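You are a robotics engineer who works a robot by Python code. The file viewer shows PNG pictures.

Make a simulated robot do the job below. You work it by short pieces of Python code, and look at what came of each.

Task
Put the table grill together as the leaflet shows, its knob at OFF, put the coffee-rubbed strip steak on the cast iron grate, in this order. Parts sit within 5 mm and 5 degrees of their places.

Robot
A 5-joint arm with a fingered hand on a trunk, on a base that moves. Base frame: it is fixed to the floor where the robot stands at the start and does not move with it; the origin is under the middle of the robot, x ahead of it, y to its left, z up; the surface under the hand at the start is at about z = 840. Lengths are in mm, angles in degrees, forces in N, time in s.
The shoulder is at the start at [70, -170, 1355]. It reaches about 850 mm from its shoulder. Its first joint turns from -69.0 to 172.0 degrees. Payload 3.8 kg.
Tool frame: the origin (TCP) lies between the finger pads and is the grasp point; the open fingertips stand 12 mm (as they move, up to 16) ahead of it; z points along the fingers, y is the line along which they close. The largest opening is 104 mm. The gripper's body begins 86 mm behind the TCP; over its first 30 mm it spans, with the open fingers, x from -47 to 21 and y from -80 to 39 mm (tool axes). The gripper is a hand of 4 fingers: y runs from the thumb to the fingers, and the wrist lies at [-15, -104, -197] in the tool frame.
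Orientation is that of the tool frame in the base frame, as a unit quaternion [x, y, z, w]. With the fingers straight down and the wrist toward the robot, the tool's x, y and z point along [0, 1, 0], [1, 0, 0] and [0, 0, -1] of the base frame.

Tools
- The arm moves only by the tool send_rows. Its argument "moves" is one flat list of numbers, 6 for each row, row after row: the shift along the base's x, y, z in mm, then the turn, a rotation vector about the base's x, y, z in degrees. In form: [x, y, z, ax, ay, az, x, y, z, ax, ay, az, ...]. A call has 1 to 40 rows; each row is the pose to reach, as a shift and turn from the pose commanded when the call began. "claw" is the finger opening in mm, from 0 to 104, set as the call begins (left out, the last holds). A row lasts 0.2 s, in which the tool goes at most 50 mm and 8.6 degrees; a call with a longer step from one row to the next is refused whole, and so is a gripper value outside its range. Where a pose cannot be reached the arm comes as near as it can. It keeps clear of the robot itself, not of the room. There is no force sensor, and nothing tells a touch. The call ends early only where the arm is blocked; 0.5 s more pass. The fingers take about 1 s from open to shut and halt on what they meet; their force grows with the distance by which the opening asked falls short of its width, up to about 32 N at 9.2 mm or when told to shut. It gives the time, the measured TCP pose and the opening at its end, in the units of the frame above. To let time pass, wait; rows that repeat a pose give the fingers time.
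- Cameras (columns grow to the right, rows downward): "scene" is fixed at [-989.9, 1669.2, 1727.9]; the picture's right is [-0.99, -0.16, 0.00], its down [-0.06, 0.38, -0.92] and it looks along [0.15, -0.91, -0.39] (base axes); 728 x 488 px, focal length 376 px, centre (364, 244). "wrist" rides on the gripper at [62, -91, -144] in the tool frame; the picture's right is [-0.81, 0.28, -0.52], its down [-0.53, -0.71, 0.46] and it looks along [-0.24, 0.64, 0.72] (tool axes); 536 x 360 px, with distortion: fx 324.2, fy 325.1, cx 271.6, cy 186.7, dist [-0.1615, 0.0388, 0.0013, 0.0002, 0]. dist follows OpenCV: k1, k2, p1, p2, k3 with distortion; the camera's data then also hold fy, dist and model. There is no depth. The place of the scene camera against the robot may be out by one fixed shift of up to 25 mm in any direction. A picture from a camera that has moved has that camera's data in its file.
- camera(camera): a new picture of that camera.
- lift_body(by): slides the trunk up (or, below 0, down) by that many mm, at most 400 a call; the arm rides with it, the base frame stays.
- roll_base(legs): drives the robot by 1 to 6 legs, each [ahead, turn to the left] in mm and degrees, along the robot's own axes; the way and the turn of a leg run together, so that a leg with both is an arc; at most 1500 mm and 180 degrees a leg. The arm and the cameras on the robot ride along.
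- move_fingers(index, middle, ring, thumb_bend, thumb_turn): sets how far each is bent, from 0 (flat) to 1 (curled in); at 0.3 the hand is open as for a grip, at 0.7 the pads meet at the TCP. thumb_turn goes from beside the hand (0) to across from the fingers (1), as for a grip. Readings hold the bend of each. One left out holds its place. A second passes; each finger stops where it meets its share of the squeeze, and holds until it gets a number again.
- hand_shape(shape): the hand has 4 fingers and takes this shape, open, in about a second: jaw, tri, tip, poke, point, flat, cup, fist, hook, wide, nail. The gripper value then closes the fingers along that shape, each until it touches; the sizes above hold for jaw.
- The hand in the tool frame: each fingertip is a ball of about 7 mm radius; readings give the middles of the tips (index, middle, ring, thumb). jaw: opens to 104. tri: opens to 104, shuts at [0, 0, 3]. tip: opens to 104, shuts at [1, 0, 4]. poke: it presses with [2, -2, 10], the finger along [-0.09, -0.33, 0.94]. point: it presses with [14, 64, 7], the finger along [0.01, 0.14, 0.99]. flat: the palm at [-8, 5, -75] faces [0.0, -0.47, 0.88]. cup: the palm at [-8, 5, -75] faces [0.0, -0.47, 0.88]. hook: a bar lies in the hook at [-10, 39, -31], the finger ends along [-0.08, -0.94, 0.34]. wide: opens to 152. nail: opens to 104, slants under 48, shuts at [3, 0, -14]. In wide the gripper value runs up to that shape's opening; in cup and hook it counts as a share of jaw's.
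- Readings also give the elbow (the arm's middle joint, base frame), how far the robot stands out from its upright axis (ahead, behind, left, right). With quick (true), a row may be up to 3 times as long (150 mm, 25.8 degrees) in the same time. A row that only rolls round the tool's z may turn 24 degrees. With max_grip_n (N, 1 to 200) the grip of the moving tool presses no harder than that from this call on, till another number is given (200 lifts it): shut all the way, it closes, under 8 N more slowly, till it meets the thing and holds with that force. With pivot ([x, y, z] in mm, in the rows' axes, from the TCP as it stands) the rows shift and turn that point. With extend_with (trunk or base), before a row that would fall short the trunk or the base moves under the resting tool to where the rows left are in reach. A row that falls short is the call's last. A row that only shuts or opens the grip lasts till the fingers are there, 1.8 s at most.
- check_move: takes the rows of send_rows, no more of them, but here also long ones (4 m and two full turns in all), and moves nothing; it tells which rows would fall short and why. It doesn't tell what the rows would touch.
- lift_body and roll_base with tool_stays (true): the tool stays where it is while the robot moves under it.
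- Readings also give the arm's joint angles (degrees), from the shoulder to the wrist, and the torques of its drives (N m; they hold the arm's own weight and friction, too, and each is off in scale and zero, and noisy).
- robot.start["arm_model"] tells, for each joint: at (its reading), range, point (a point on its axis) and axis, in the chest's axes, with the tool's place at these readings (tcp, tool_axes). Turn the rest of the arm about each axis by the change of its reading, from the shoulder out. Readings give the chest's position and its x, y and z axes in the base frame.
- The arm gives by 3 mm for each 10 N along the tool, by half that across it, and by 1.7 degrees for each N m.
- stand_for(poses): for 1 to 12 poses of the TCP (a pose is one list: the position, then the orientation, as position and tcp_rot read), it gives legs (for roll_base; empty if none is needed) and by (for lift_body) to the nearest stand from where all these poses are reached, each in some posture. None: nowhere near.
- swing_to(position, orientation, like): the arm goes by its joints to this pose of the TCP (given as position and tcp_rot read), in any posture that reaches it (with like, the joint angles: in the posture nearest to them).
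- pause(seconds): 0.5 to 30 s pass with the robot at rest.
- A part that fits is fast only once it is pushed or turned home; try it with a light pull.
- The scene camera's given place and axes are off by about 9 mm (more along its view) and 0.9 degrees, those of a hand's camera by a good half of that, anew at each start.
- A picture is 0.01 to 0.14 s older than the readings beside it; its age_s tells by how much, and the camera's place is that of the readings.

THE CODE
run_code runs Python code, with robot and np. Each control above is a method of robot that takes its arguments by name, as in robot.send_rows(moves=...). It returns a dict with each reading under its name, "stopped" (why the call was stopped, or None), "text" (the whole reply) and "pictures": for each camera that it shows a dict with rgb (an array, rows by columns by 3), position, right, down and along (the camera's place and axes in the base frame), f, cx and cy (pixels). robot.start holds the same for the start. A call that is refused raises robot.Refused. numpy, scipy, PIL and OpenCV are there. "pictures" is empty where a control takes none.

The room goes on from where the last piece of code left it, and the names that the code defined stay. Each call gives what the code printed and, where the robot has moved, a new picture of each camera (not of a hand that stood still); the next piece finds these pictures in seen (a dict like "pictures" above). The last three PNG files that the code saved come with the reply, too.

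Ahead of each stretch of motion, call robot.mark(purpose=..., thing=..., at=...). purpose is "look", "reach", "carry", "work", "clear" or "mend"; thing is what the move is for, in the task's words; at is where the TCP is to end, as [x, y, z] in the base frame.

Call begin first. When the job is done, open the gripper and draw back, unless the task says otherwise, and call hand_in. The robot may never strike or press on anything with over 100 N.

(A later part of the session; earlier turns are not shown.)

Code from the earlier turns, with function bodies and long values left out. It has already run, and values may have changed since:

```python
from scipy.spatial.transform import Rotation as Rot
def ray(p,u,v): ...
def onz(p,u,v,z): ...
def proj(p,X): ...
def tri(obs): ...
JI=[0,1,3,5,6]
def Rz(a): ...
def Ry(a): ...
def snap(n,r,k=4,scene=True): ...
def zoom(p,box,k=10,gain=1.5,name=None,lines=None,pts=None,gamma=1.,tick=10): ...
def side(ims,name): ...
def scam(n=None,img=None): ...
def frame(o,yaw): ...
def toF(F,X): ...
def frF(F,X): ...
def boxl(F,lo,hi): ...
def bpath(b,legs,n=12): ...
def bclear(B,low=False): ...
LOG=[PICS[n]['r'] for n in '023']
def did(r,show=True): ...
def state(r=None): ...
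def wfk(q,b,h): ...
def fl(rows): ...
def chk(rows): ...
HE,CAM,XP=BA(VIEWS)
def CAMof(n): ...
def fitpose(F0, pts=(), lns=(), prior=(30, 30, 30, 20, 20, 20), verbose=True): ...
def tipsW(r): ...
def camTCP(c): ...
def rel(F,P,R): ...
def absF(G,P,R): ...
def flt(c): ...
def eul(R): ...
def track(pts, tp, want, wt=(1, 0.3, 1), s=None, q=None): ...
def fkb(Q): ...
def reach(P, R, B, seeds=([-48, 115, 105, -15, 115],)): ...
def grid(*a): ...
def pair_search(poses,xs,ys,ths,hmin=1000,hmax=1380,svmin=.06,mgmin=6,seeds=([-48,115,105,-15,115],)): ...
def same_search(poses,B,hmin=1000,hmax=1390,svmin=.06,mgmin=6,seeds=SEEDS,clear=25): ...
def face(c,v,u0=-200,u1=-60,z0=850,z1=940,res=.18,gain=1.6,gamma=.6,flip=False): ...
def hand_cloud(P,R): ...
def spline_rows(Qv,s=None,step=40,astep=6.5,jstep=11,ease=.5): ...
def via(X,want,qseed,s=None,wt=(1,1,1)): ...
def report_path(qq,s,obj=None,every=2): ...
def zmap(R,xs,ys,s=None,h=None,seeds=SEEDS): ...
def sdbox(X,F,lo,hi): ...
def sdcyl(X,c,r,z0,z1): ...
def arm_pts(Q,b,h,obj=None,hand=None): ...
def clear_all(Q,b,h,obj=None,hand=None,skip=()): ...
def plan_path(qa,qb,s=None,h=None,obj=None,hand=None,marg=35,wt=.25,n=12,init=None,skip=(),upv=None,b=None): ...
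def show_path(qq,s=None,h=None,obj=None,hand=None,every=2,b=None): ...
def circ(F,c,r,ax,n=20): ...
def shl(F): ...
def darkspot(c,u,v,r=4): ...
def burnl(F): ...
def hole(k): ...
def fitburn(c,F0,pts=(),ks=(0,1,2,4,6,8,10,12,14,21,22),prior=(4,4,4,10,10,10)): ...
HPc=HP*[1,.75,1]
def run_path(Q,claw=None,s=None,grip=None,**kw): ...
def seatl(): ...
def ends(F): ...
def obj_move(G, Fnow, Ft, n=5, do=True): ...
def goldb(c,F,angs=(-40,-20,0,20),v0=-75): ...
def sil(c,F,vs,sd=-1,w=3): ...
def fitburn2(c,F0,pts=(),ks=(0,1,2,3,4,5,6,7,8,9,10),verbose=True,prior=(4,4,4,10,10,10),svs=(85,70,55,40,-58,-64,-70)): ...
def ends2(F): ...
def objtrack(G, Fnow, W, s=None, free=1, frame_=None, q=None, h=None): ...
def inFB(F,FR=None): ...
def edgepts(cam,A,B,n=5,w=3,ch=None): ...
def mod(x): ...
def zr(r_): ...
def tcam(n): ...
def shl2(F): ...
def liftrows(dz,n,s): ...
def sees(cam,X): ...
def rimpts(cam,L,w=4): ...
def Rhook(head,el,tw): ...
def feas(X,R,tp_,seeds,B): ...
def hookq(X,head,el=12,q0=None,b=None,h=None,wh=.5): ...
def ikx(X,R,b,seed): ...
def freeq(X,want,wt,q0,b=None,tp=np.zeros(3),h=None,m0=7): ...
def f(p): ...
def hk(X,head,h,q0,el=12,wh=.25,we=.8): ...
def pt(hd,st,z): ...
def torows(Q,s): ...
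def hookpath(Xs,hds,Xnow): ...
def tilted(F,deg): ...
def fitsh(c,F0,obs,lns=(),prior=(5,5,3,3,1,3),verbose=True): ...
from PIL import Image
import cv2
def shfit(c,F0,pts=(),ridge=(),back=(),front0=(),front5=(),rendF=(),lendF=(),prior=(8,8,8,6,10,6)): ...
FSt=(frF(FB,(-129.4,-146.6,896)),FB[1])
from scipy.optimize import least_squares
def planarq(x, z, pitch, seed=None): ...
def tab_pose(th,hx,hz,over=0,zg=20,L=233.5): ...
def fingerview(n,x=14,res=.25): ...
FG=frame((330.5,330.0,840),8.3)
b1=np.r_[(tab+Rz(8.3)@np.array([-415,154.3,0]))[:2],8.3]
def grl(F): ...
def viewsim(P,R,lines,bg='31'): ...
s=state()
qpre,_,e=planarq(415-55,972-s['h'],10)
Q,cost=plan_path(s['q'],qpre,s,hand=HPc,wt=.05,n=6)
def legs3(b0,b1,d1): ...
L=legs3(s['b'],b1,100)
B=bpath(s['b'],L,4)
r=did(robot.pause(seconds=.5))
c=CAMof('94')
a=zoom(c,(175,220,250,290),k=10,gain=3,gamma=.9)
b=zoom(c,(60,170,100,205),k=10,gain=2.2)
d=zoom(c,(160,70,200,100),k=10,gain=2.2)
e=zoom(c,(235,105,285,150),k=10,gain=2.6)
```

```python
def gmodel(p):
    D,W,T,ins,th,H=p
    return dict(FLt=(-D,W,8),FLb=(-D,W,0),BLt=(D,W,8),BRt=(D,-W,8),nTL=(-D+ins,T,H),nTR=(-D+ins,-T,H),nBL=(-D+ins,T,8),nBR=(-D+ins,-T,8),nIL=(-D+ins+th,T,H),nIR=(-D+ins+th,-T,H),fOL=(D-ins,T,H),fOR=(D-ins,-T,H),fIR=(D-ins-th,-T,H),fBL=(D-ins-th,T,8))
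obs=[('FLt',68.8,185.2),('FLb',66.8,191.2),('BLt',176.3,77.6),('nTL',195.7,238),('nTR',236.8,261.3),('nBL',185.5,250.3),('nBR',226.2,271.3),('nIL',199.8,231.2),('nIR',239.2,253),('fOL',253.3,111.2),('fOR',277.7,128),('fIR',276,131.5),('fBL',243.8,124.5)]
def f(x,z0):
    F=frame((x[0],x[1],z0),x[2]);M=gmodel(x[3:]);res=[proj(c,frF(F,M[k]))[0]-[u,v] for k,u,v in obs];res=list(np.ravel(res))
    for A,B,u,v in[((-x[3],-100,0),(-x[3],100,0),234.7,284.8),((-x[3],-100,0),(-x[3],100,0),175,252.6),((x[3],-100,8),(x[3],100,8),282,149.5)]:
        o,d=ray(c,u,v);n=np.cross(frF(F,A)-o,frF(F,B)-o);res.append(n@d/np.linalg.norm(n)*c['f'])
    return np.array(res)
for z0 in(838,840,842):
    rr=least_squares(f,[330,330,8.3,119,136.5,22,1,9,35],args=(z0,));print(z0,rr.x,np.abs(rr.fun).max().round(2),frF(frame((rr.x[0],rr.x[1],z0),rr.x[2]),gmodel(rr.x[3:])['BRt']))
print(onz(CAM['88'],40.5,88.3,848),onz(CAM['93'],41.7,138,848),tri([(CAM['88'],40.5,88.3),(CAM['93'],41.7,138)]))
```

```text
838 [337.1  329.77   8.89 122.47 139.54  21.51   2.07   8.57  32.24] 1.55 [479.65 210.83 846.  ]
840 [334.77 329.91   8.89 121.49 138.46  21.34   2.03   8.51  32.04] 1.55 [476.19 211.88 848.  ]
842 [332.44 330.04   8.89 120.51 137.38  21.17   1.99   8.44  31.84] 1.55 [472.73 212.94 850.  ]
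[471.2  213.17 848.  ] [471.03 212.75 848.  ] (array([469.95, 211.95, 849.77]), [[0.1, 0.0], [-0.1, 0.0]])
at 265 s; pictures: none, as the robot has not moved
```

```python
FG=frame((332.4,330.0,842),8.9);GP=(120.3,137.2,21.1,2,8.4,31.8);GM=gmodel(GP)
def grl(F): return boxl(F,(-120.3,-137.2,0),(120.3,137.2,8))+boxl(F,(-118.3,-21.1,8),(-109.9,21.1,31.8))+boxl(F,(109.9,-21.1,8),(118.3,21.1,31.8))
s=state();print(s['dP'],camTCP(c)[0]-s['P'])
Pg=frF(FG,(-114,0,21))
qa=track([Pg+[-8,-1,55]],np.zeros(3),np.array([8.9,18,0]),wt=(1,1,1),s=s)[0]
qb=track([Pg+[0,0,20]],np.zeros(3),np.array([8.9,20,0]),wt=(1,1,1),s=s,q=qa)[0]
qc=track([Pg],np.zeros(3),np.array([8.9,20,0]),wt=(1,1,1),s=s,q=qb)[0]
for q_ in(qa,qb,qc):
    p,m=wfk(q_,s['b'],s['h']);print(q_,p+s['dP'],eul(s['dR']@m))
r=run_path(np.array([s['q'],qa,qb,qc]),claw=30,s=s,step=22);zr(r);print(toF(FG,tipsW(r)))
snap('95',r,scene=False);c=CAMof('95');zoom(c,(0,0,536,360),k=2,gain=2,gamma=.8,name='a.png',lines=grl(FG),pts=tipsW(r),tick=50);zoom(c,(190,180,320,330),k=6,gain=2.6,gamma=.8,name='b.png');
```

```text
[ 0.03 -1.19  0.9 ] [-0.23  0.59 -0.63]
[-20.5   -0.07 100.37 -24.83  -0.63] [211.77 311.36 918.  ] [ 8.44 18.   -0.46]
[-17.71  -0.05  89.73 -14.99  -0.58] [219.77 312.36 883.  ] [ 8.43 20.   -0.47]
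[-16.19  -0.04  84.16 -10.93  -0.58] [219.77 312.36 863.  ] [ 8.43 20.   -0.47]
None t 267.2 P [219.3, 314.1, 863.6] w 26.7 q [-16.2, -0.1, 84.2, -10.9, -0.6] base [-223.0, 410.6, 7.8] h 1479.9 ypr [8.4, 20.1, -0.5]
9 rows; joint miss [-0.01 -0.06  0.04  0.03 -0.02] tips [[8.8, 22.1, 3.8], [-9.4, 21.6, 4.5], [-25.1, -7.1, -55.8], [-0.1, -22.4, 2.7]]
q [-16.2  -0.1  84.2 -10.9  -0.6] h 1479.9 z 863.6 fk z-h -617.5 torq [1.84 0.58 6.45 0.85 0.01] tips [[8.8, 22.1, 3.8], [-9.4, 21.6, 4.5], [-25.1, -7.1, -55.8], [-0.1, -22.4, 2.7]] 26.7
[[ -92.03   10.36   25.54]
 [ -92.47   -7.84   24.86]
 [-140.29  -22.6    71.79]
 [-134.32    1.84   11.38]]
at 267 s; pictures: scene, wrist, a.png, b.png
```

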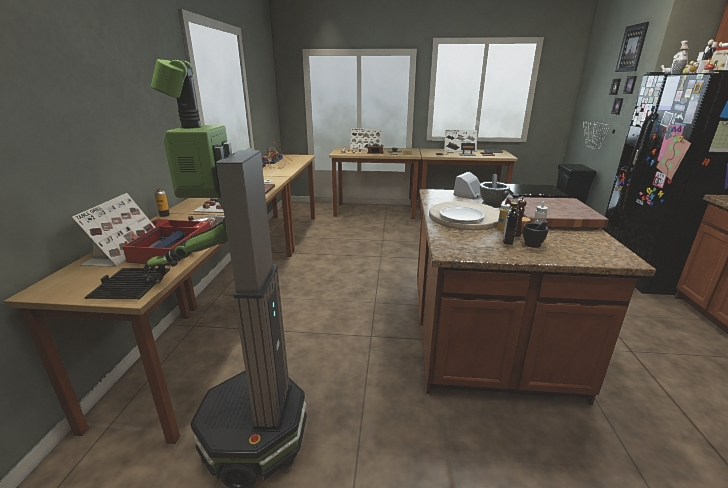

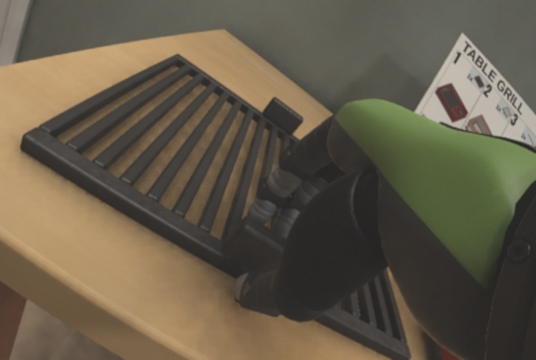

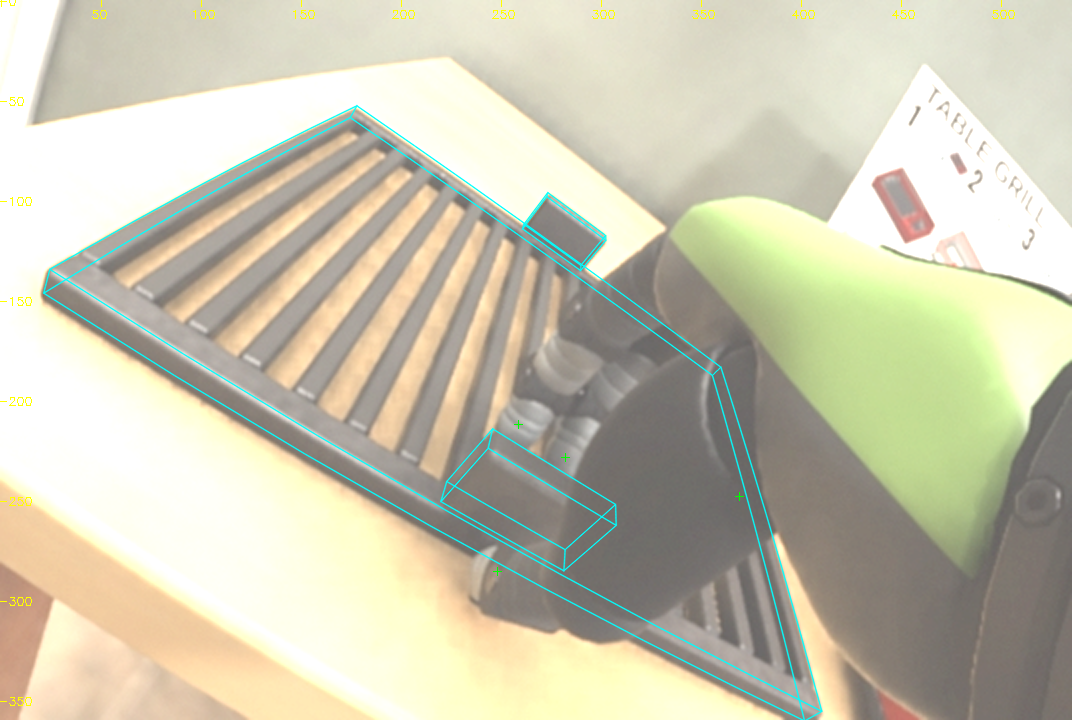

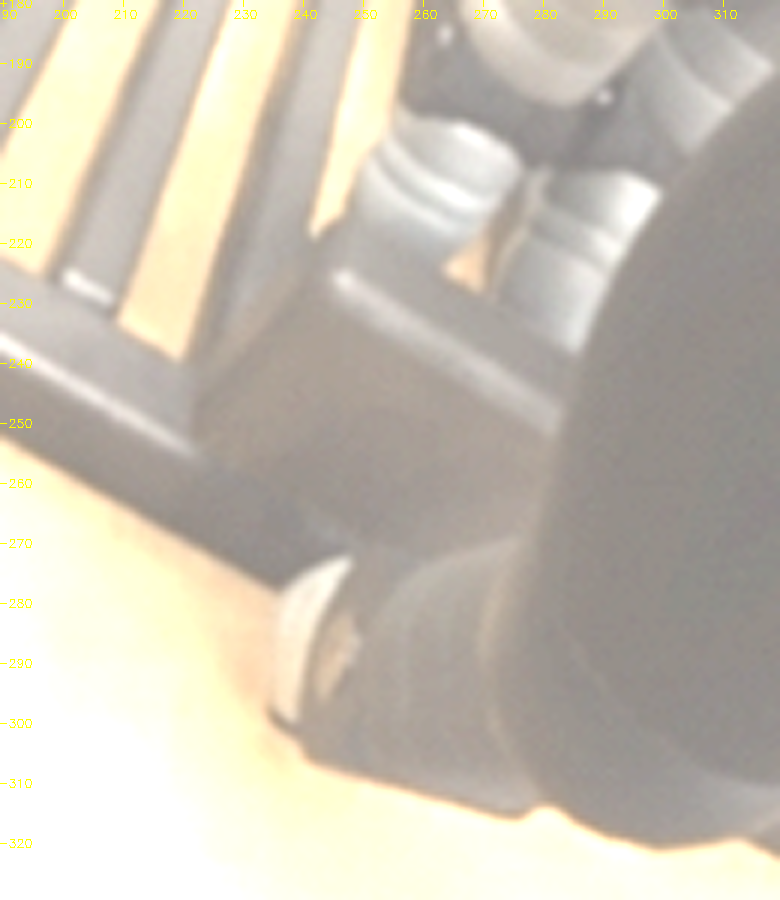

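```python
s=state()
q1=track([s['P']+FG[1]@np.array([2,-1,-4.])],np.zeros(3),np.array([8.9,20,0]),wt=(1,1,1),s=s)[0]
r=did(robot.send_rows(moves=fl(torows([q1],s))));zr(r)
r=did(robot.send_rows(moves=[0]*12,claw=0,max_grip_n=200));zr(r);print(toF(FG,tipsW(r)))
snap('96',r,scene=False);c=CAMof('96');zoom(c,(0,0,536,360),k=2,gain=2,gamma=.8,name='a.png',lines=grl(FG),pts=tipsW(r),tick=50);zoom(c,(190,180,320,330),k=6,gain=2.6,gamma=.8,name='b.png');
```

```text
None t 267.9 P [221.9, 312.8, 861.7] w 26.8 q [-15.6, 0.0, 83.1, -10.4, -0.5] base [-223.0, 410.6, 7.8] h 1480.0 ypr [8.4, 20.1, -0.5]
q [-15.6   0.   83.1 -10.4  -0.5] h 1480.0 z 861.7 fk z-h -620.3 torq [1.33 0.69 5.56 0.56 0.01] tips [[8.8, 22.1, 3.8], [-9.4, 21.6, 4.5], [-25.1, -7.1, -55.8], [-0.3, -22.3, 2.7]] 26.8
None t 269.4 P [222.9, 314.3, 860.0] w 5.1 q [-15.5, 0.0, 83.0, -10.5, -0.4] base [-223.0, 410.6, 7.8] h 1480.0 ypr [8.2, 20.1, -0.5]
q [-15.5   0.   83.  -10.5  -0.4] h 1480.0 z 860.0 fk z-h -620.7 torq [ 0.89  1.21  5.61  0.6  -0.14] tips [[8.6, 4.5, 5.2], [-9.8, 6.2, 4.0], [-24.6, -5.7, -58.7], [-1.1, -16.4, 3.7]] 5.1
[[-104.48    9.92   14.59]
 [-103.56   -8.48   16.44]
 [-136.44  -22.39   71.37]
 [-124.76    0.46    8.91]]
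at 269 s; pictures: scene, wrist, a.png, b.png
```

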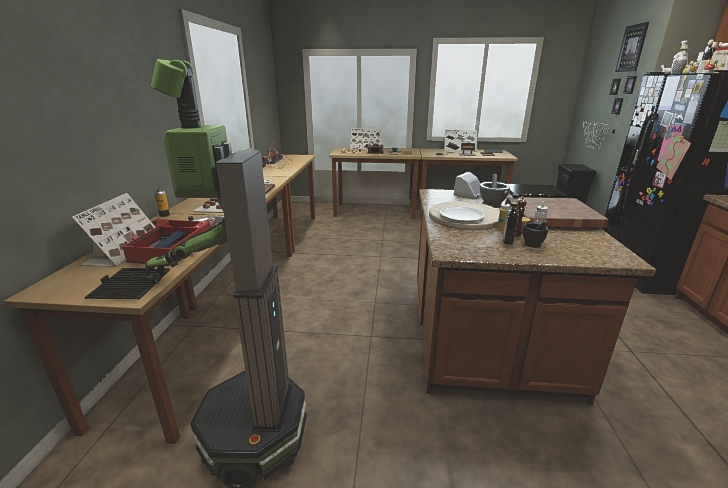

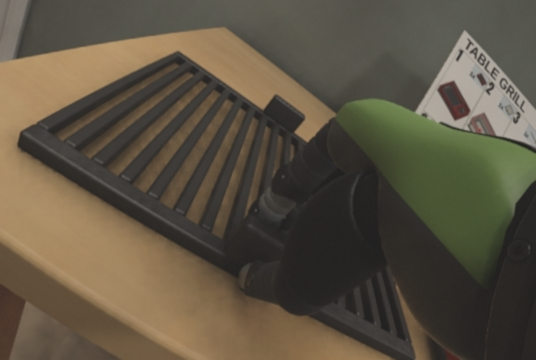

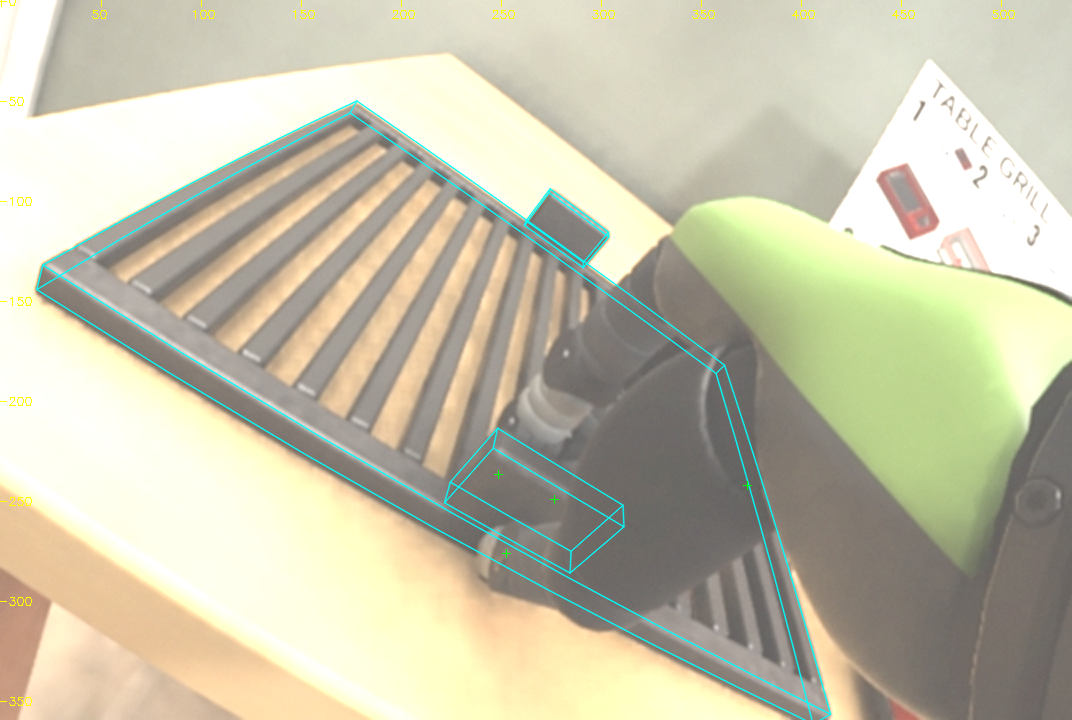

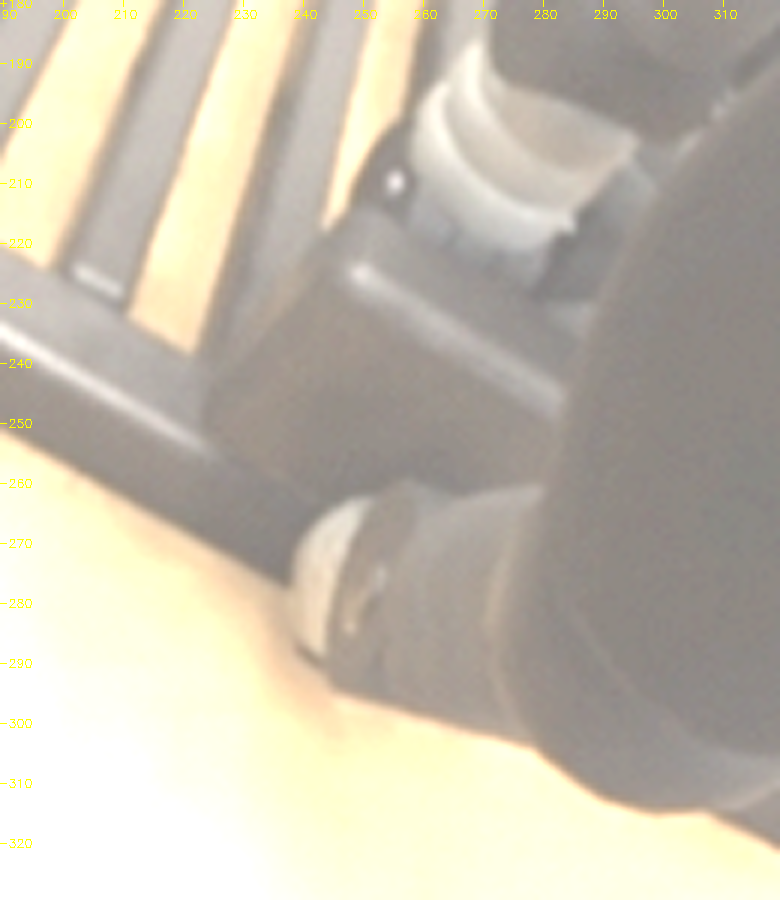

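```python
from scipy.ndimage import map_coordinates,gaussian_filter
HMASK=np.zeros((360,536),np.uint8);cv2.fillPoly(HMASK,[np.array([(232,262),(232,300),(275,322),(310,326),(335,308),(388,280),(400,310),(440,360),(536,360),(536,140),(440,116),(400,100),(360,92),(328,112),(290,140),(262,175),(244,205),(250,240)])],1)
def edgefit(c_,F0,segs,rng=(8,4,2.5),prior=(10,10,10,8,8,8),mask=HMASK,chan=None,verbose=True,minG=3,step=5,extra=()):
    im=c_['rgb'].astype(float);g=gaussian_filter(im.mean(2) if chan is None else im@np.array(chan),.7);F=F0
    for R_ in rng:
        L=[]
        for A,B,pol in segs:   # pol: +1 brighter to the left of A->B in the picture, -1 darker, 0 either
            A=np.array(A,float);B=np.array(B,float);pa,pb=proj(c_,frF(F,np.array([A,B])));n_=int(np.clip(np.linalg.norm(pa-pb)/step,3,40))
            for t in (np.arange(n_)+.5)/n_:
                X=frF(F,A+(B-A)*t)
                if (X-c_['position'])@c_['along']/np.linalg.norm(X-c_['position'])<.62: continue
                p0,p1=proj(c_,np.array([X,frF(F,A+(B-A)*(t+.01))]));d=(p1-p0)/np.linalg.norm(p1-p0);nn=np.array([d[1],-d[0]])
                if not(3<p0[0]<g.shape[1]-4 and 3<p0[1]<g.shape[0]-4) or (mask is not None and mask[int(p0[1]),int(p0[0])]): continue
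                ss=np.arange(-R_,R_+.01,.25);pr=np.mean([map_coordinates(g,(p0[None]+ss[:,None]*nn+k*d)[:,::-1].T,order=1,mode='nearest') for k in(-1,0,1)],0);gr=np.gradient(pr,.25);gr=gr*pol if pol else np.abs(gr);i=np.argmax(gr)
                if gr[i]<minG or i in(0,len(ss)-1): continue
                w_=np.maximum(0,gr-gr[i]*.6)*(np.abs(ss-ss[i])<1.6);uv=p0+nn*(w_@ss/w_.sum());L.append((c_,A,B,uv[0],uv[1],.6))
        F=fitpose(F,extra,L,prior=prior,verbose=False)
    res=[]
    for _,A,B,u,v,_s in L:
        o,d=ray(c_,u,v);n=np.cross(frF(F,A)-o,frF(F,B)-o);res.append(n@d/np.linalg.norm(n)*c_['f'])
    if verbose: print('fit',F[0],'zxy',Rot.from_matrix(F[1]).as_euler('ZXY',degrees=True),'n',len(L),'med',np.median(np.abs(res)).round(2),'p90',np.percentile(np.abs(res),90).round(2))
    return F
D_,W_=120.3,137.2
GSEG=[((-D_,W_,8),(D_,W_,8),1),((D_,W_,8),(D_,24,8),1),((118.3,19,31.8),(118.3,-19,31.8),1),((109.9,21.1,10),(109.9,21.1,30),1),((109.9,-21.1,30),(109.9,-21.1,14),1),((-D_,-W_,0),(-D_,W_,0),1),((D_,-W_,8),(-D_,-W_,8),1),((-D_,W_,1),(-D_,W_,7),1)]
FG96=edgefit(c,FG,GSEG);Pc,Rc=camTCP(c);GG=rel(FG96,Pc,Rc);print(toF(FG96,np.array(r['fingertips'])@Rc.T+Pc))
robot.mark(purpose='carry',thing='cast iron grate',at=[256,-7,948])
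s=state();Qs=track([s['P']+[0,0,7*(i+1)] for i in range(5)],np.zeros(3),eul(s['R']),wt=(1,1,1),s=s)
r=did(robot.send_rows(moves=fl(torows(Qs,s))));zr(r)
snap('97',r);c=CAMof('97');zoom(c,(0,0,536,360),k=2,gain=2,gamma=.8,name='a.png',lines=grl(absF(GG,*camTCP(c))),tick=50);zoom(scam('97'),(70,230,200,315),k=9,gain=2,name='b.png');
```

```text
fit [330.06 329.49 842.55] zxy [ 8.58 -0.21 -0.14] n 105 med 0.15 p90 0.95
[[-102.69    9.05   13.69]
 [-101.7    -9.35   15.47]
 [-134.38  -23.58   70.44]
 [-122.96   -0.46    8.02]]
None t 271.4 P [222.3, 311.4, 894.9] w 0.6 q [-18.2, 0.2, 92.9, -17.9, -0.4] base [-223.0, 410.6, 7.8] h 1481.5 ypr [8.3, 19.7, -0.5]
q [-18.2   0.2  92.9 -17.9  -0.4] h 1481.5 z 894.9 fk z-h -585.6 torq [ 6.19  0.44 12.17  3.84  0.13] tips [[10.0, 6.9, 4.2], [-8.6, 6.0, 4.1], [-25.7, -3.7, -66.1], [-0.1, -15.6, 2.9]] 0.6
at 271 s; pictures: scene, wrist, a.png, b.png
```

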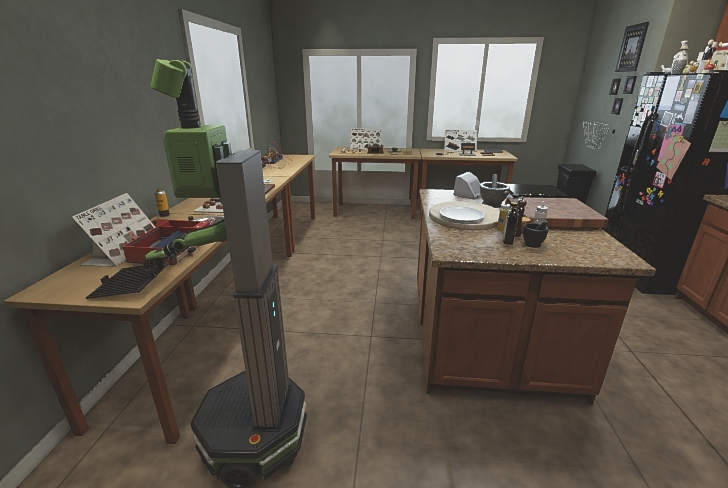

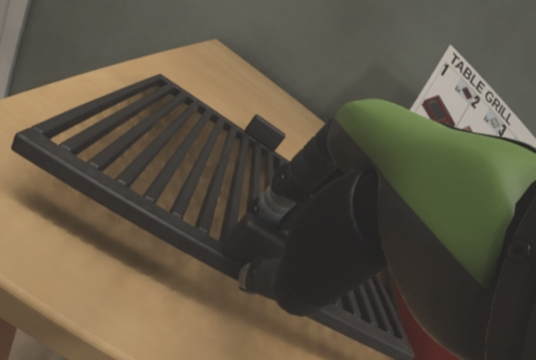

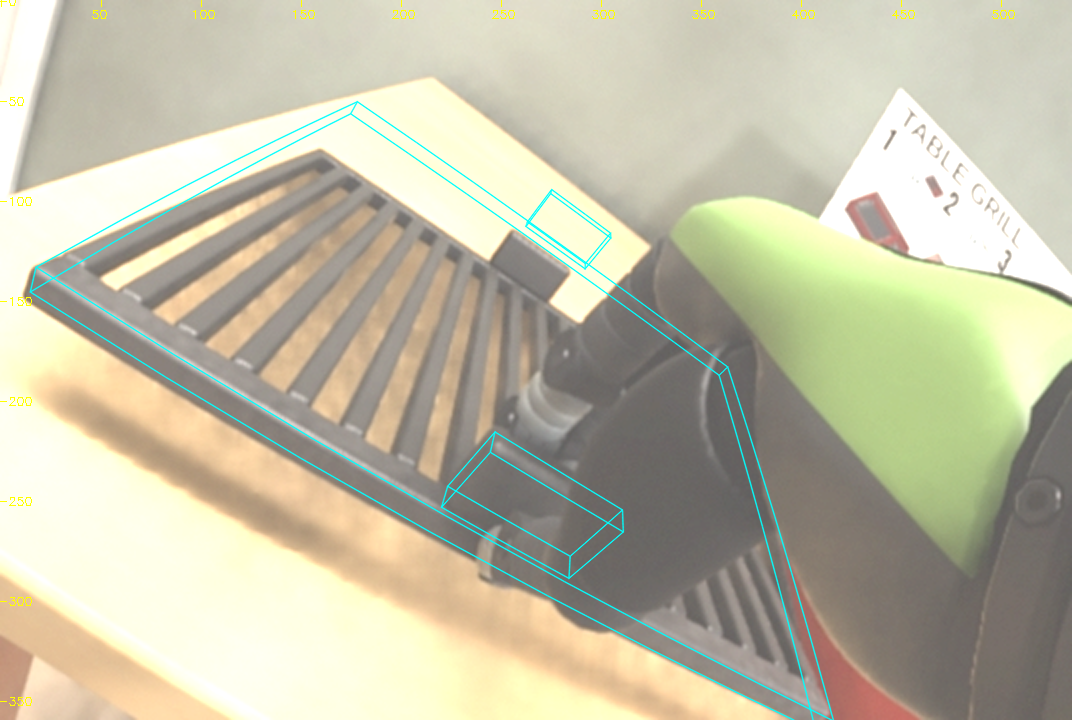

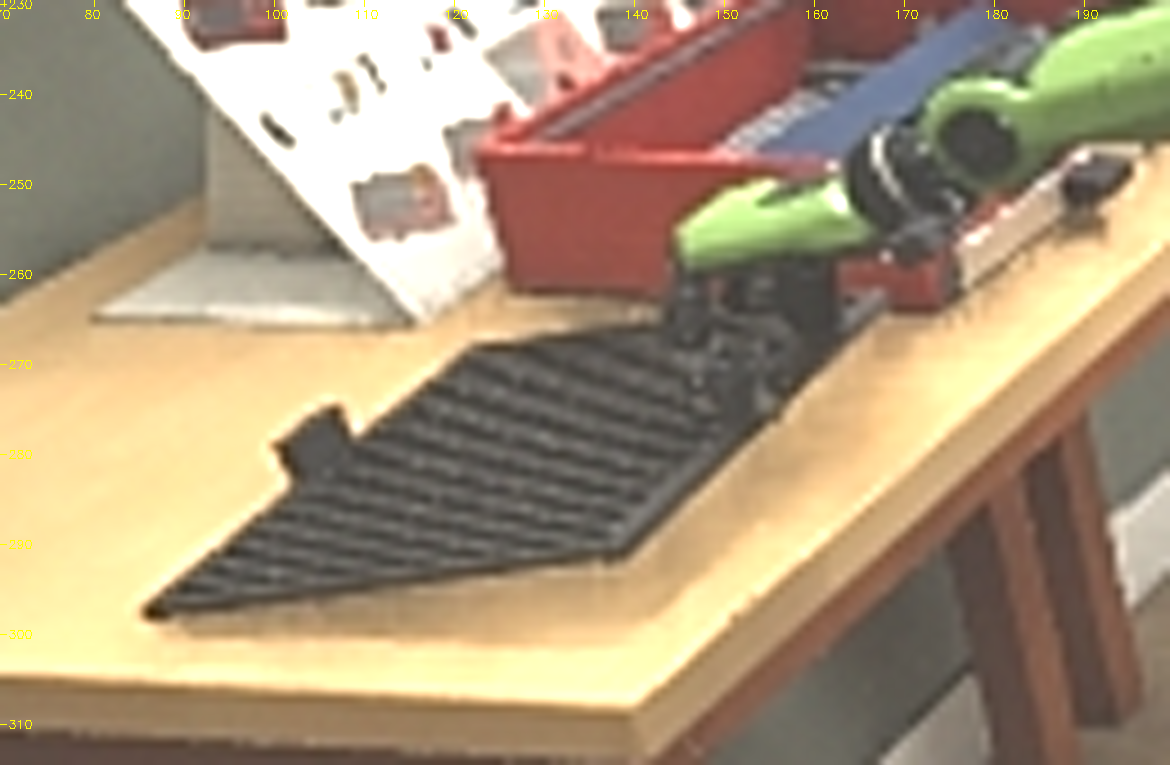

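```python
def gtilt(F,deg,piv=(120.3,0,0)):
    R=F[1]@Ry(deg);return (frF(F,piv)-R@np.array(piv),R)
def ginfo(c_,F,r_):
    Pc,Rc=camTCP(c_);G=rel(F,Pc,Rc);T=toF(F,np.array(r_['fingertips'])@Rc.T+Pc)
    a=Rot.from_matrix(F[1]).as_euler('ZXY',degrees=True)
    print('yaw,roll,tilt',a,'rel ypr',eul(F[1].T@Rc),'tips',T[[0,1,3]].round(1).tolist(),'far corners',frF(F,[(D_,W_,0),(D_,-W_,0)]).round(1).tolist());return G
FG97=edgefit(c,gtilt(FG96,8.5),GSEG[:6]+GSEG[7:],rng=(10,5,2.5));GG=ginfo(c,FG97,r)
zoom(c,(0,0,536,360),k=2,gain=2,gamma=.8,name='a.png',lines=grl(FG97),tick=50);
# torque model from the free poses so far
```

```text
fit [337.51 330.09 852.28] zxy [9.26 2.83 8.65] n 72 med 0.5 p90 1.41
yaw,roll,tilt [9.26 2.83 8.65] rel ypr [-0.01 28.34 -3.55] tips [[-114.0, 11.8, 22.1], [-115.4, -6.7, 22.7], [-134.8, 1.8, 13.1]] far corners [[432.7, 485.4, 841.0], [476.8, 214.9, 827.4]]
at 271 s; pictures: a.png
```

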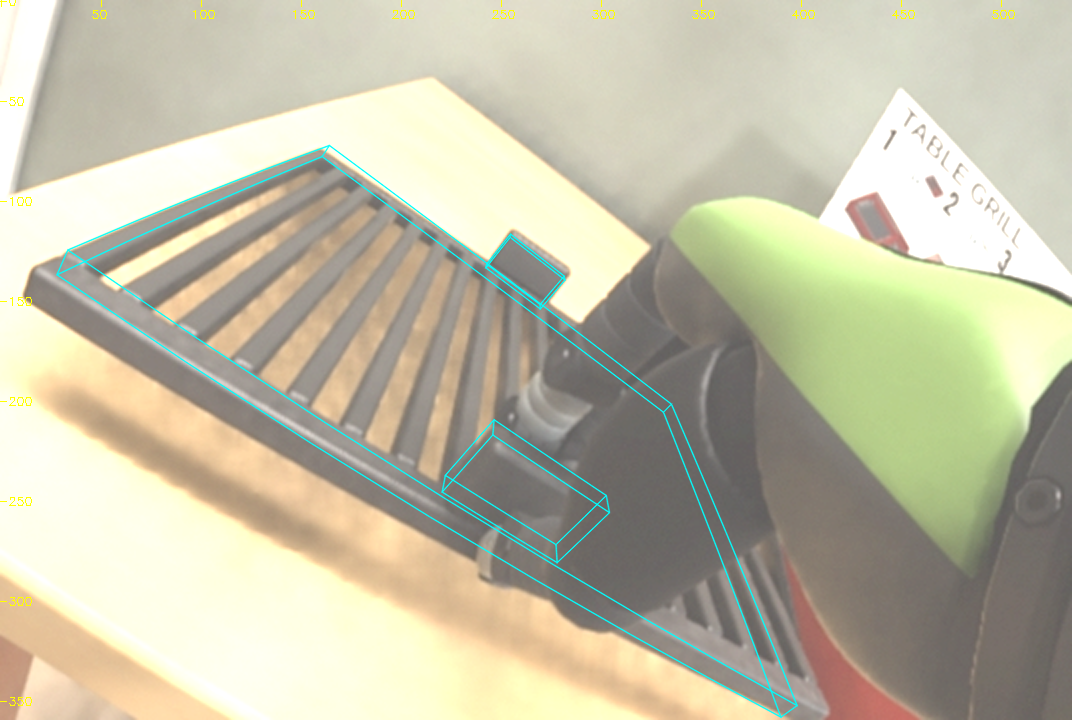

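```python
def gpts(c_,obs): return [(c_,GM[k] if isinstance(k,str) else k,u,v,.8) for k,u,v in obs]
F0=fitpose(gtilt(FG96,8.5),gpts(c,[('FLt',16,133.5),('FLb',12,146),('BLt',160.5,74),('fOL',254.5,114.5),('fOR',284,134),('nTL',247,222)]),prior=(20,20,20,10,10,10))
FG97=edgefit(c,F0,GSEG,rng=(3,2));GG=ginfo(c,FG97,r)
zoom(c,(0,0,536,360),k=2,gain=2,gamma=.8,name='a.png',lines=grl(FG97),tick=50);
def jac_load(r_):
    s_=state(r_);p,m,pts,axs=fkb(s_['q'][None]);Fz=np.array([0,0,1.]);return np.array([axs[0,i]@np.cross(p[0]-pts[0,i],Fz)/1000 for i in range(5)]),axs[0]@np.array([0,-1.,0])
print(jac_load(r))
# gravity torque fit from all earlier poses
X=[];Y=[]
for l in LOG[:-1]:
    if 'joint torques' in l:
        s_=state(l);p,m,pts,axs=fkb(s_['q'][None]);X.append([[axs[0,i]@np.cross(Pk-pts[0,i],[0,0,1.])/1000*(k>=i) for k,Pk in((1,pts[0,2]),(2,pts[0,3]),(4,p[0]-m[0]@np.array([5,40,110.])))] for i in range(5)]);Y.append(np.array(l['joint torques'])[JI])
X=np.array(X);Y=np.array(Y);s_=state(r);p,m,pts,axs=fkb(s_['q'][None]);xn=np.array([[axs[0,i]@np.cross(Pk-pts[0,i],[0,0,1.])/1000*(k>=i) for k,Pk in((1,pts[0,2]),(2,pts[0,3]),(4,p[0]-m[0]@np.array([5,40,110.])))] for i in range(5)])
GW=[]
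for i in range(4):
    A=np.c_[X[:,i],np.ones(len(X))];w_=least_squares(lambda w:np.r_[A@w-Y[:,i],w*.01],np.zeros(4),loss='soft_l1',f_scale=.3).x;GW.append(w_);print(i,w_,np.median(np.abs(A@w_-Y[:,i])).round(2),'pred',np.r_[xn[i],1]@w_,'now',np.array(r['joint torques'])[JI][i])
```

```text
pose [327.1  328.41 859.2 ] ypr [9.8, -8.5, 0.2] res [ 0.41 -0.34 -0.34  0.8  -0.67 -0.85  0.89 -0.   -0.06  1.09 -0.12 -0.5 ] sd [0.52 0.37 0.55 0.26 0.17 0.16]
fit [326.7  329.34 858.89] zxy [ 9.52 -0.15  7.92] n 94 med 0.16 p90 0.95
yaw,roll,tilt [ 9.52 -0.15  7.92] rel ypr [-1.42 27.57 -0.17] tips [[-102.2, 9.2, 19.0], [-103.5, -9.3, 18.8], [-123.0, -0.4, 9.8]] far corners [[421.5, 484.3, 842.0], [466.9, 213.7, 842.7]]
(array([ 0.35, -0.01,  0.43,  0.16,  0.01]), array([ 1., -0.,  1.,  1.,  0.]))
0 [26.55  9.55 10.4  -0.79] 0.4 pred 1.8236350016020753 now 6.19
1 [28.2   9.05  7.59  0.63] 0.3 pred 0.6092896740508864 now 0.44
2 [0.   9.14 9.97 0.55] 0.24 pred 6.521070538390987 now 12.17
3 [ 0.    0.    9.61 -0.01] 0.08 pred 0.8507687432686446 now 3.84
at 271 s; pictures: a.png
```

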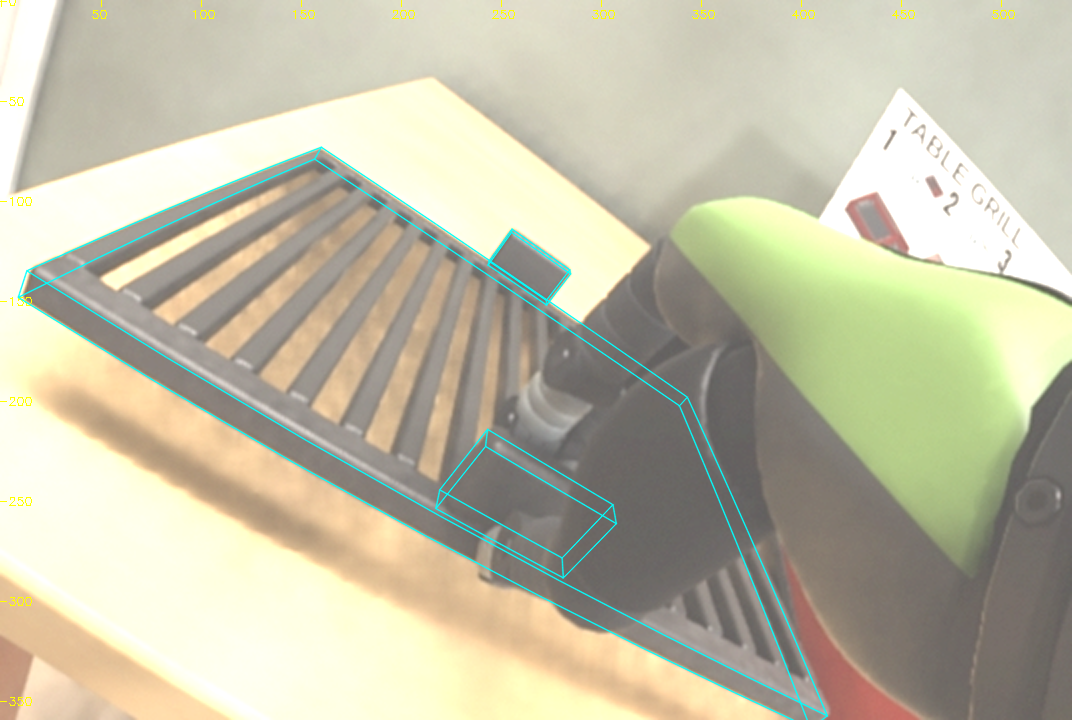

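```python
s=state()
for z in(1040,1100,1150):
    for x in(480,520,560,600,630):
        out=[]
        for pit in(-10,-20,-30,-40):
            q_,y,e=planarq(x,z-s['h'],pit,seed=np.array([20,0,90,-100,0.]));out.append('%d:(%d,%d,%d)%s'%(pit,q_[0],q_[2],q_[3],'' if e<.5 else '!'))
        print(z,x,out)
```

```text
1040 480 ['-10:(7,109,-90)', '-20:(14,102,-99)', '-30:(20,93,-107)', '-40:(26,82,-112)']
1040 520 ['-10:(14,100,-87)', '-20:(20,92,-96)', '-30:(27,82,-103)', '-40:(34,70,-107)']
1040 560 ['-10:(20,91,-84)', '-20:(27,82,-92)', '-30:(34,70,-97)', '-40:(42,54,-100)']
1040 600 ['-10:(27,80,-80)', '-20:(34,69,-87)', '-30:(43,54,-90)', '-40:(55,28,-87)']
1040 630 ['-10:(32,71,-76)', '-20:(40,58,-82)', '-30:(51,37,-82)', '-40:(64,10,-76)!']
1100 480 ['-10:(12,116,-102)', '-20:(18,109,-110)', '-30:(24,99,-114)!', '-40:(30,84,-114)!']
1100 520 ['-10:(18,107,-99)', '-20:(24,99,-107)', '-30:(30,89,-113)', '-40:(37,75,-114)!']
1100 560 ['-10:(24,98,-95)', '-20:(30,89,-102)', '-30:(37,77,-108)', '-40:(44,63,-110)']
1100 600 ['-10:(30,87,-91)', '-20:(37,77,-97)', '-30:(44,63,-101)', '-40:(54,44,-101)']
1100 630 ['-10:(35,78,-87)', '-20:(42,66,-92)', '-30:(51,50,-94)', '-40:(69,10,-83)!']
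1150 480 ['-10:(18,120,-111)', '-20:(21,112,-114)!', '-30:(26,100,-114)!', '-40:(34,82,-114)!']
1150 520 ['-10:(23,112,-108)', '-20:(28,103,-114)!', '-30:(34,90,-114)!', '-40:(42,70,-114)!']
1150 560 ['-10:(28,102,-104)', '-20:(34,93,-111)', '-30:(40,81,-114)!', '-40:(48,63,-114)!']
1150 600 ['-10:(34,92,-99)', '-20:(40,81,-105)', '-30:(47,68,-109)', '-40:(55,51,-109)']
1150 630 ['-10:(38,83,-95)', '-20:(45,71,-100)', '-30:(53,55,-102)', '-40:(65,29,-98)']
at 271 s; pictures: none, as the robot has not moved
```

```python
s=state();Pc,Rc=camTCP(c);off=s['P']-Pc
piv=frF(FG97,(120.3,0,0));axv=Rz(8.0)@np.array([0,1.,0]);Qs=[];q_=s['q'];n=13
for i in range(1,n+1):
    t=i/n;t=t-.4*np.sin(2*np.pi*t)/(2*np.pi);Rr=Rot.from_rotvec(axv*np.radians(48*t)).as_matrix()
    P=piv+Rr@(Pc-piv)+off;q_=track([P],np.zeros(3),eul(Rr@s['R']),wt=(1,1,1),s=s,q=q_)[0];Qs.append(q_)
Qs=np.array(Qs);print(Qs[::3].round(1));rows=torows(Qs,s);print(rows[-1]);chk(rows)
r=did(robot.send_rows(moves=fl(rows)));zr(r)
snap('98',r);c=CAMof('98');zoom(c,(0,0,536,360),k=2,gain=2,gamma=.8,name='a.png',lines=grl(absF(GG,*camTCP(c))),tick=50);zoom(scam('98'),(70,180,200,315),k=7,gain=2,name='b.png');
```

```text
[[ -17.7    0.2   95.8  -23.6   -0.4]
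 [ -12.8    0.2  104.5  -46.8   -0.4]
 [   1.7    0.2  105.7  -77.2   -0.5]
 [  18.4    0.1   94.2  -95.7   -0.6]
 [  29.     0.1   81.3 -101.6   -0.6]]
[111.66  15.69 150.88  -6.57  47.55  -0.08]
every row is in reach
None t 274.5 P [334.9, 327.1, 1043.9] w 0.5 q [28.8, 0.1, 81.6, -101.1, -0.8] base [-223.0, 410.6, 7.8] h 1481.5 ypr [8.4, -27.8, -0.2]
q [  28.8    0.1   81.6 -101.1   -0.8] h 1481.5 z 1043.9 fk z-h -435.3 torq [19.13  0.53 10.44  0.91  0.02] tips [[10.0, 6.9, 4.2], [-9.1, 7.2, 5.1], [-25.7, -3.7, -66.1], [-1.5, -14.8, 3.1]] 0.5
at 275 s; pictures: scene, wrist, a.png, b.png
```

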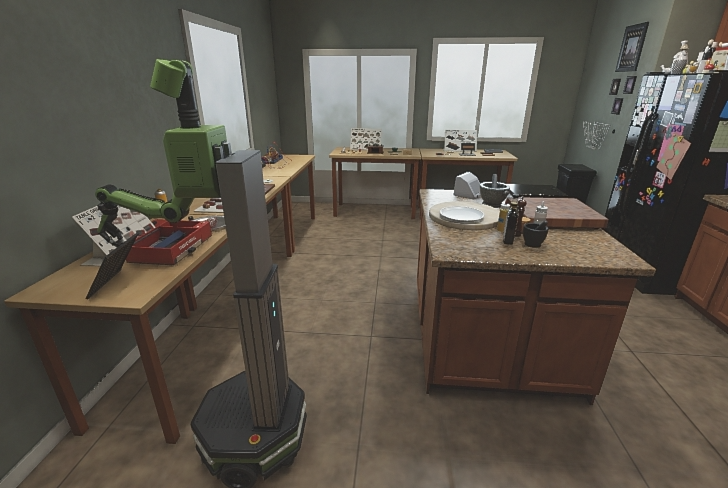

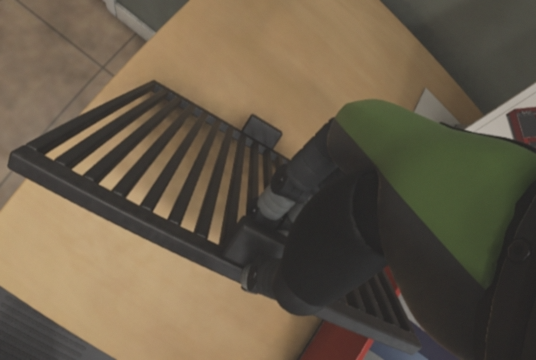

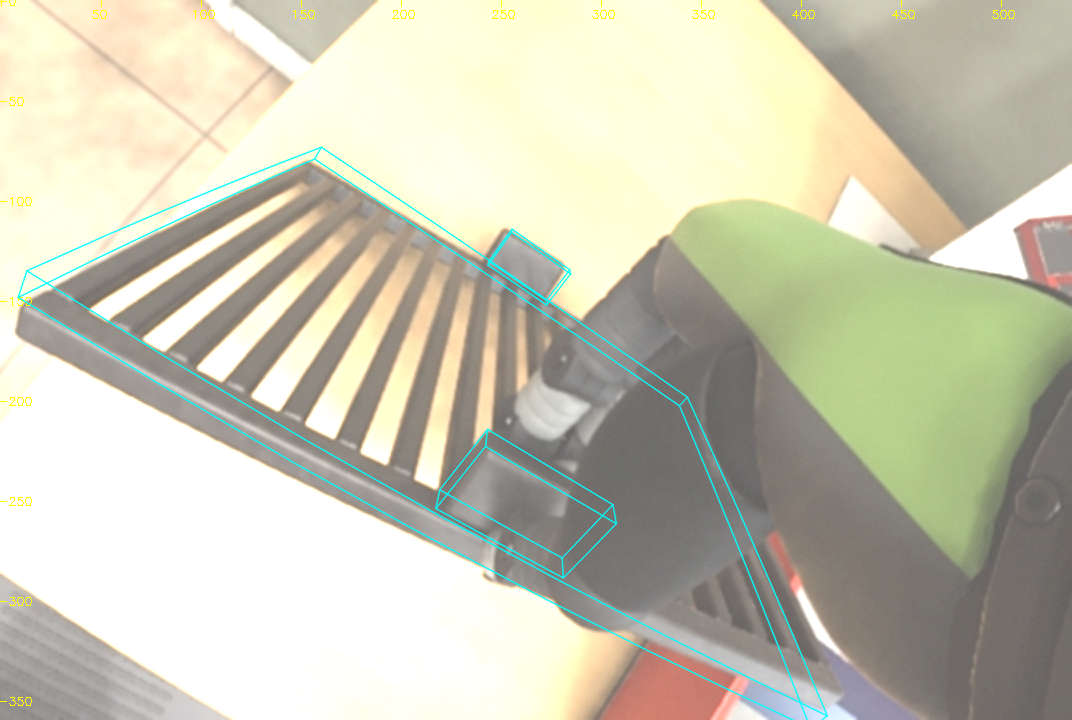

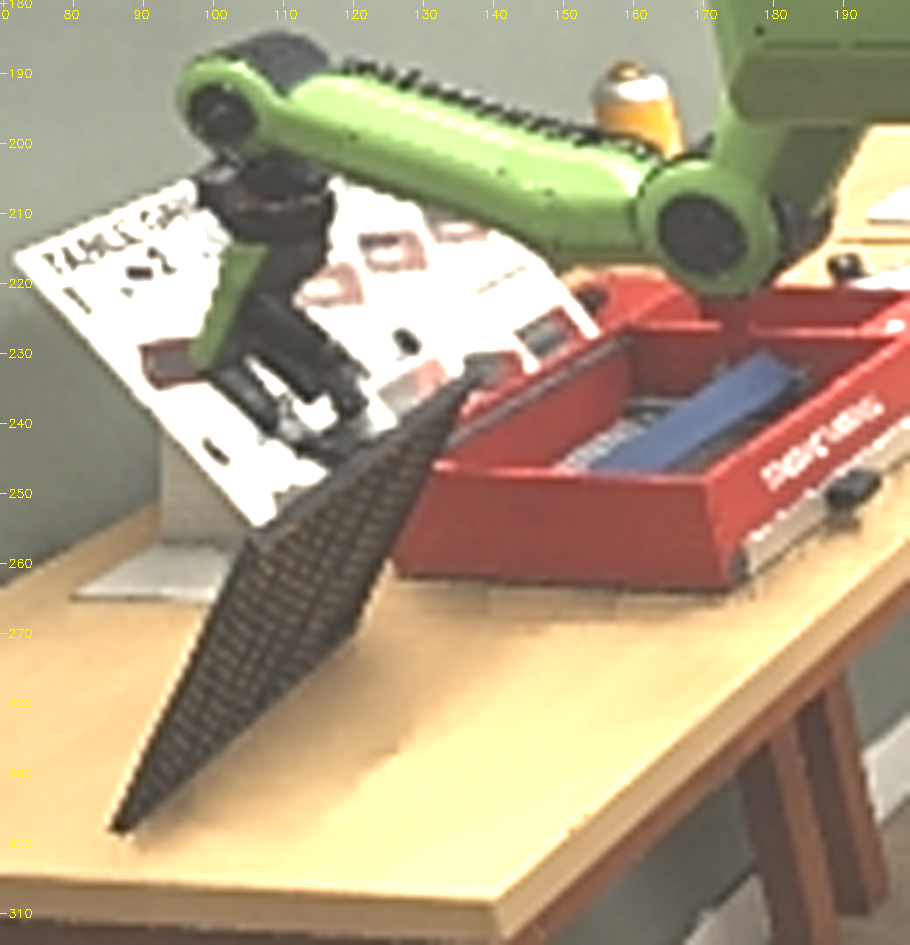

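```python
F0=fitpose(absF(GG,*camTCP(c)),gpts(c,[('FLt',11,152),('FLb',8,167),('BLt',154,80.5),('fOL',251.5,113),('fOR',282.5,132),((-D_,-W_,8),420.5,339),((-D_,-W_,0),420,349)]),prior=(20,20,20,10,10,10))
FG98=edgefit(c,F0,GSEG,rng=(3,2));GG98=ginfo(c,FG98,r)
zoom(c,(0,0,536,360),k=2,gain=2,gamma=.8,name='a.png',lines=grl(FG98),tick=50);
side([zoom(tcam('97'),(210,180,320,320),k=6,gain=2.8,gamma=.8),zoom(c,(210,180,320,320),k=6,gain=2.8,gamma=.8)],'b.png')
def load(r_):
    s_=state(r_);p,m,pts,axs=fkb(s_['q'][None]);xn=np.array([[axs[0,i]@np.cross(Pk-pts[0,i],[0,0,1.])/1000*(k>=i) for k,Pk in((1,pts[0,2]),(2,pts[0,3]),(4,p[0]-m[0]@np.array([5,40,110.])))] for i in range(5)])
    d=np.array(r_['joint torques'])[JI][:4]-np.array([np.r_[xn[i],1]@GW[i] for i in range(4)]);print('extra torque',d,'levers',jac_load(r_)[0][:4]);return d
load(r);
```

```text
pose [381.82 337.41 939.78] ypr [12.1, -55.8, -2.0] res [ 0.06  0.94  0.27 -1.3  -0.04  0.88 -0.12 -0.01 -0.71 -1.71  5.85  2.83 -3.31 -1.15] sd [0.37 0.45 1.09 0.3  0.25 0.31]
fit [381.55 335.83 946.92] zxy [14.16  0.26 56.74] n 77 med 0.29 p90 0.97
yaw,roll,tilt [14.16  0.26 56.74] rel ypr [-5.92 28.68  5.08] tips [[-98.6, 13.1, 13.4], [-99.1, -5.9, 11.3], [-118.8, 3.6, 3.0]] far corners [[411.9, 485.4, 846.9], [479.0, 219.4, 845.7]]
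extra torque [ 5.43 -0.06  4.45  0.77] levers [ 0.47 -0.01  0.28  0.  ]
at 275 s; pictures: a.png, b.png
```

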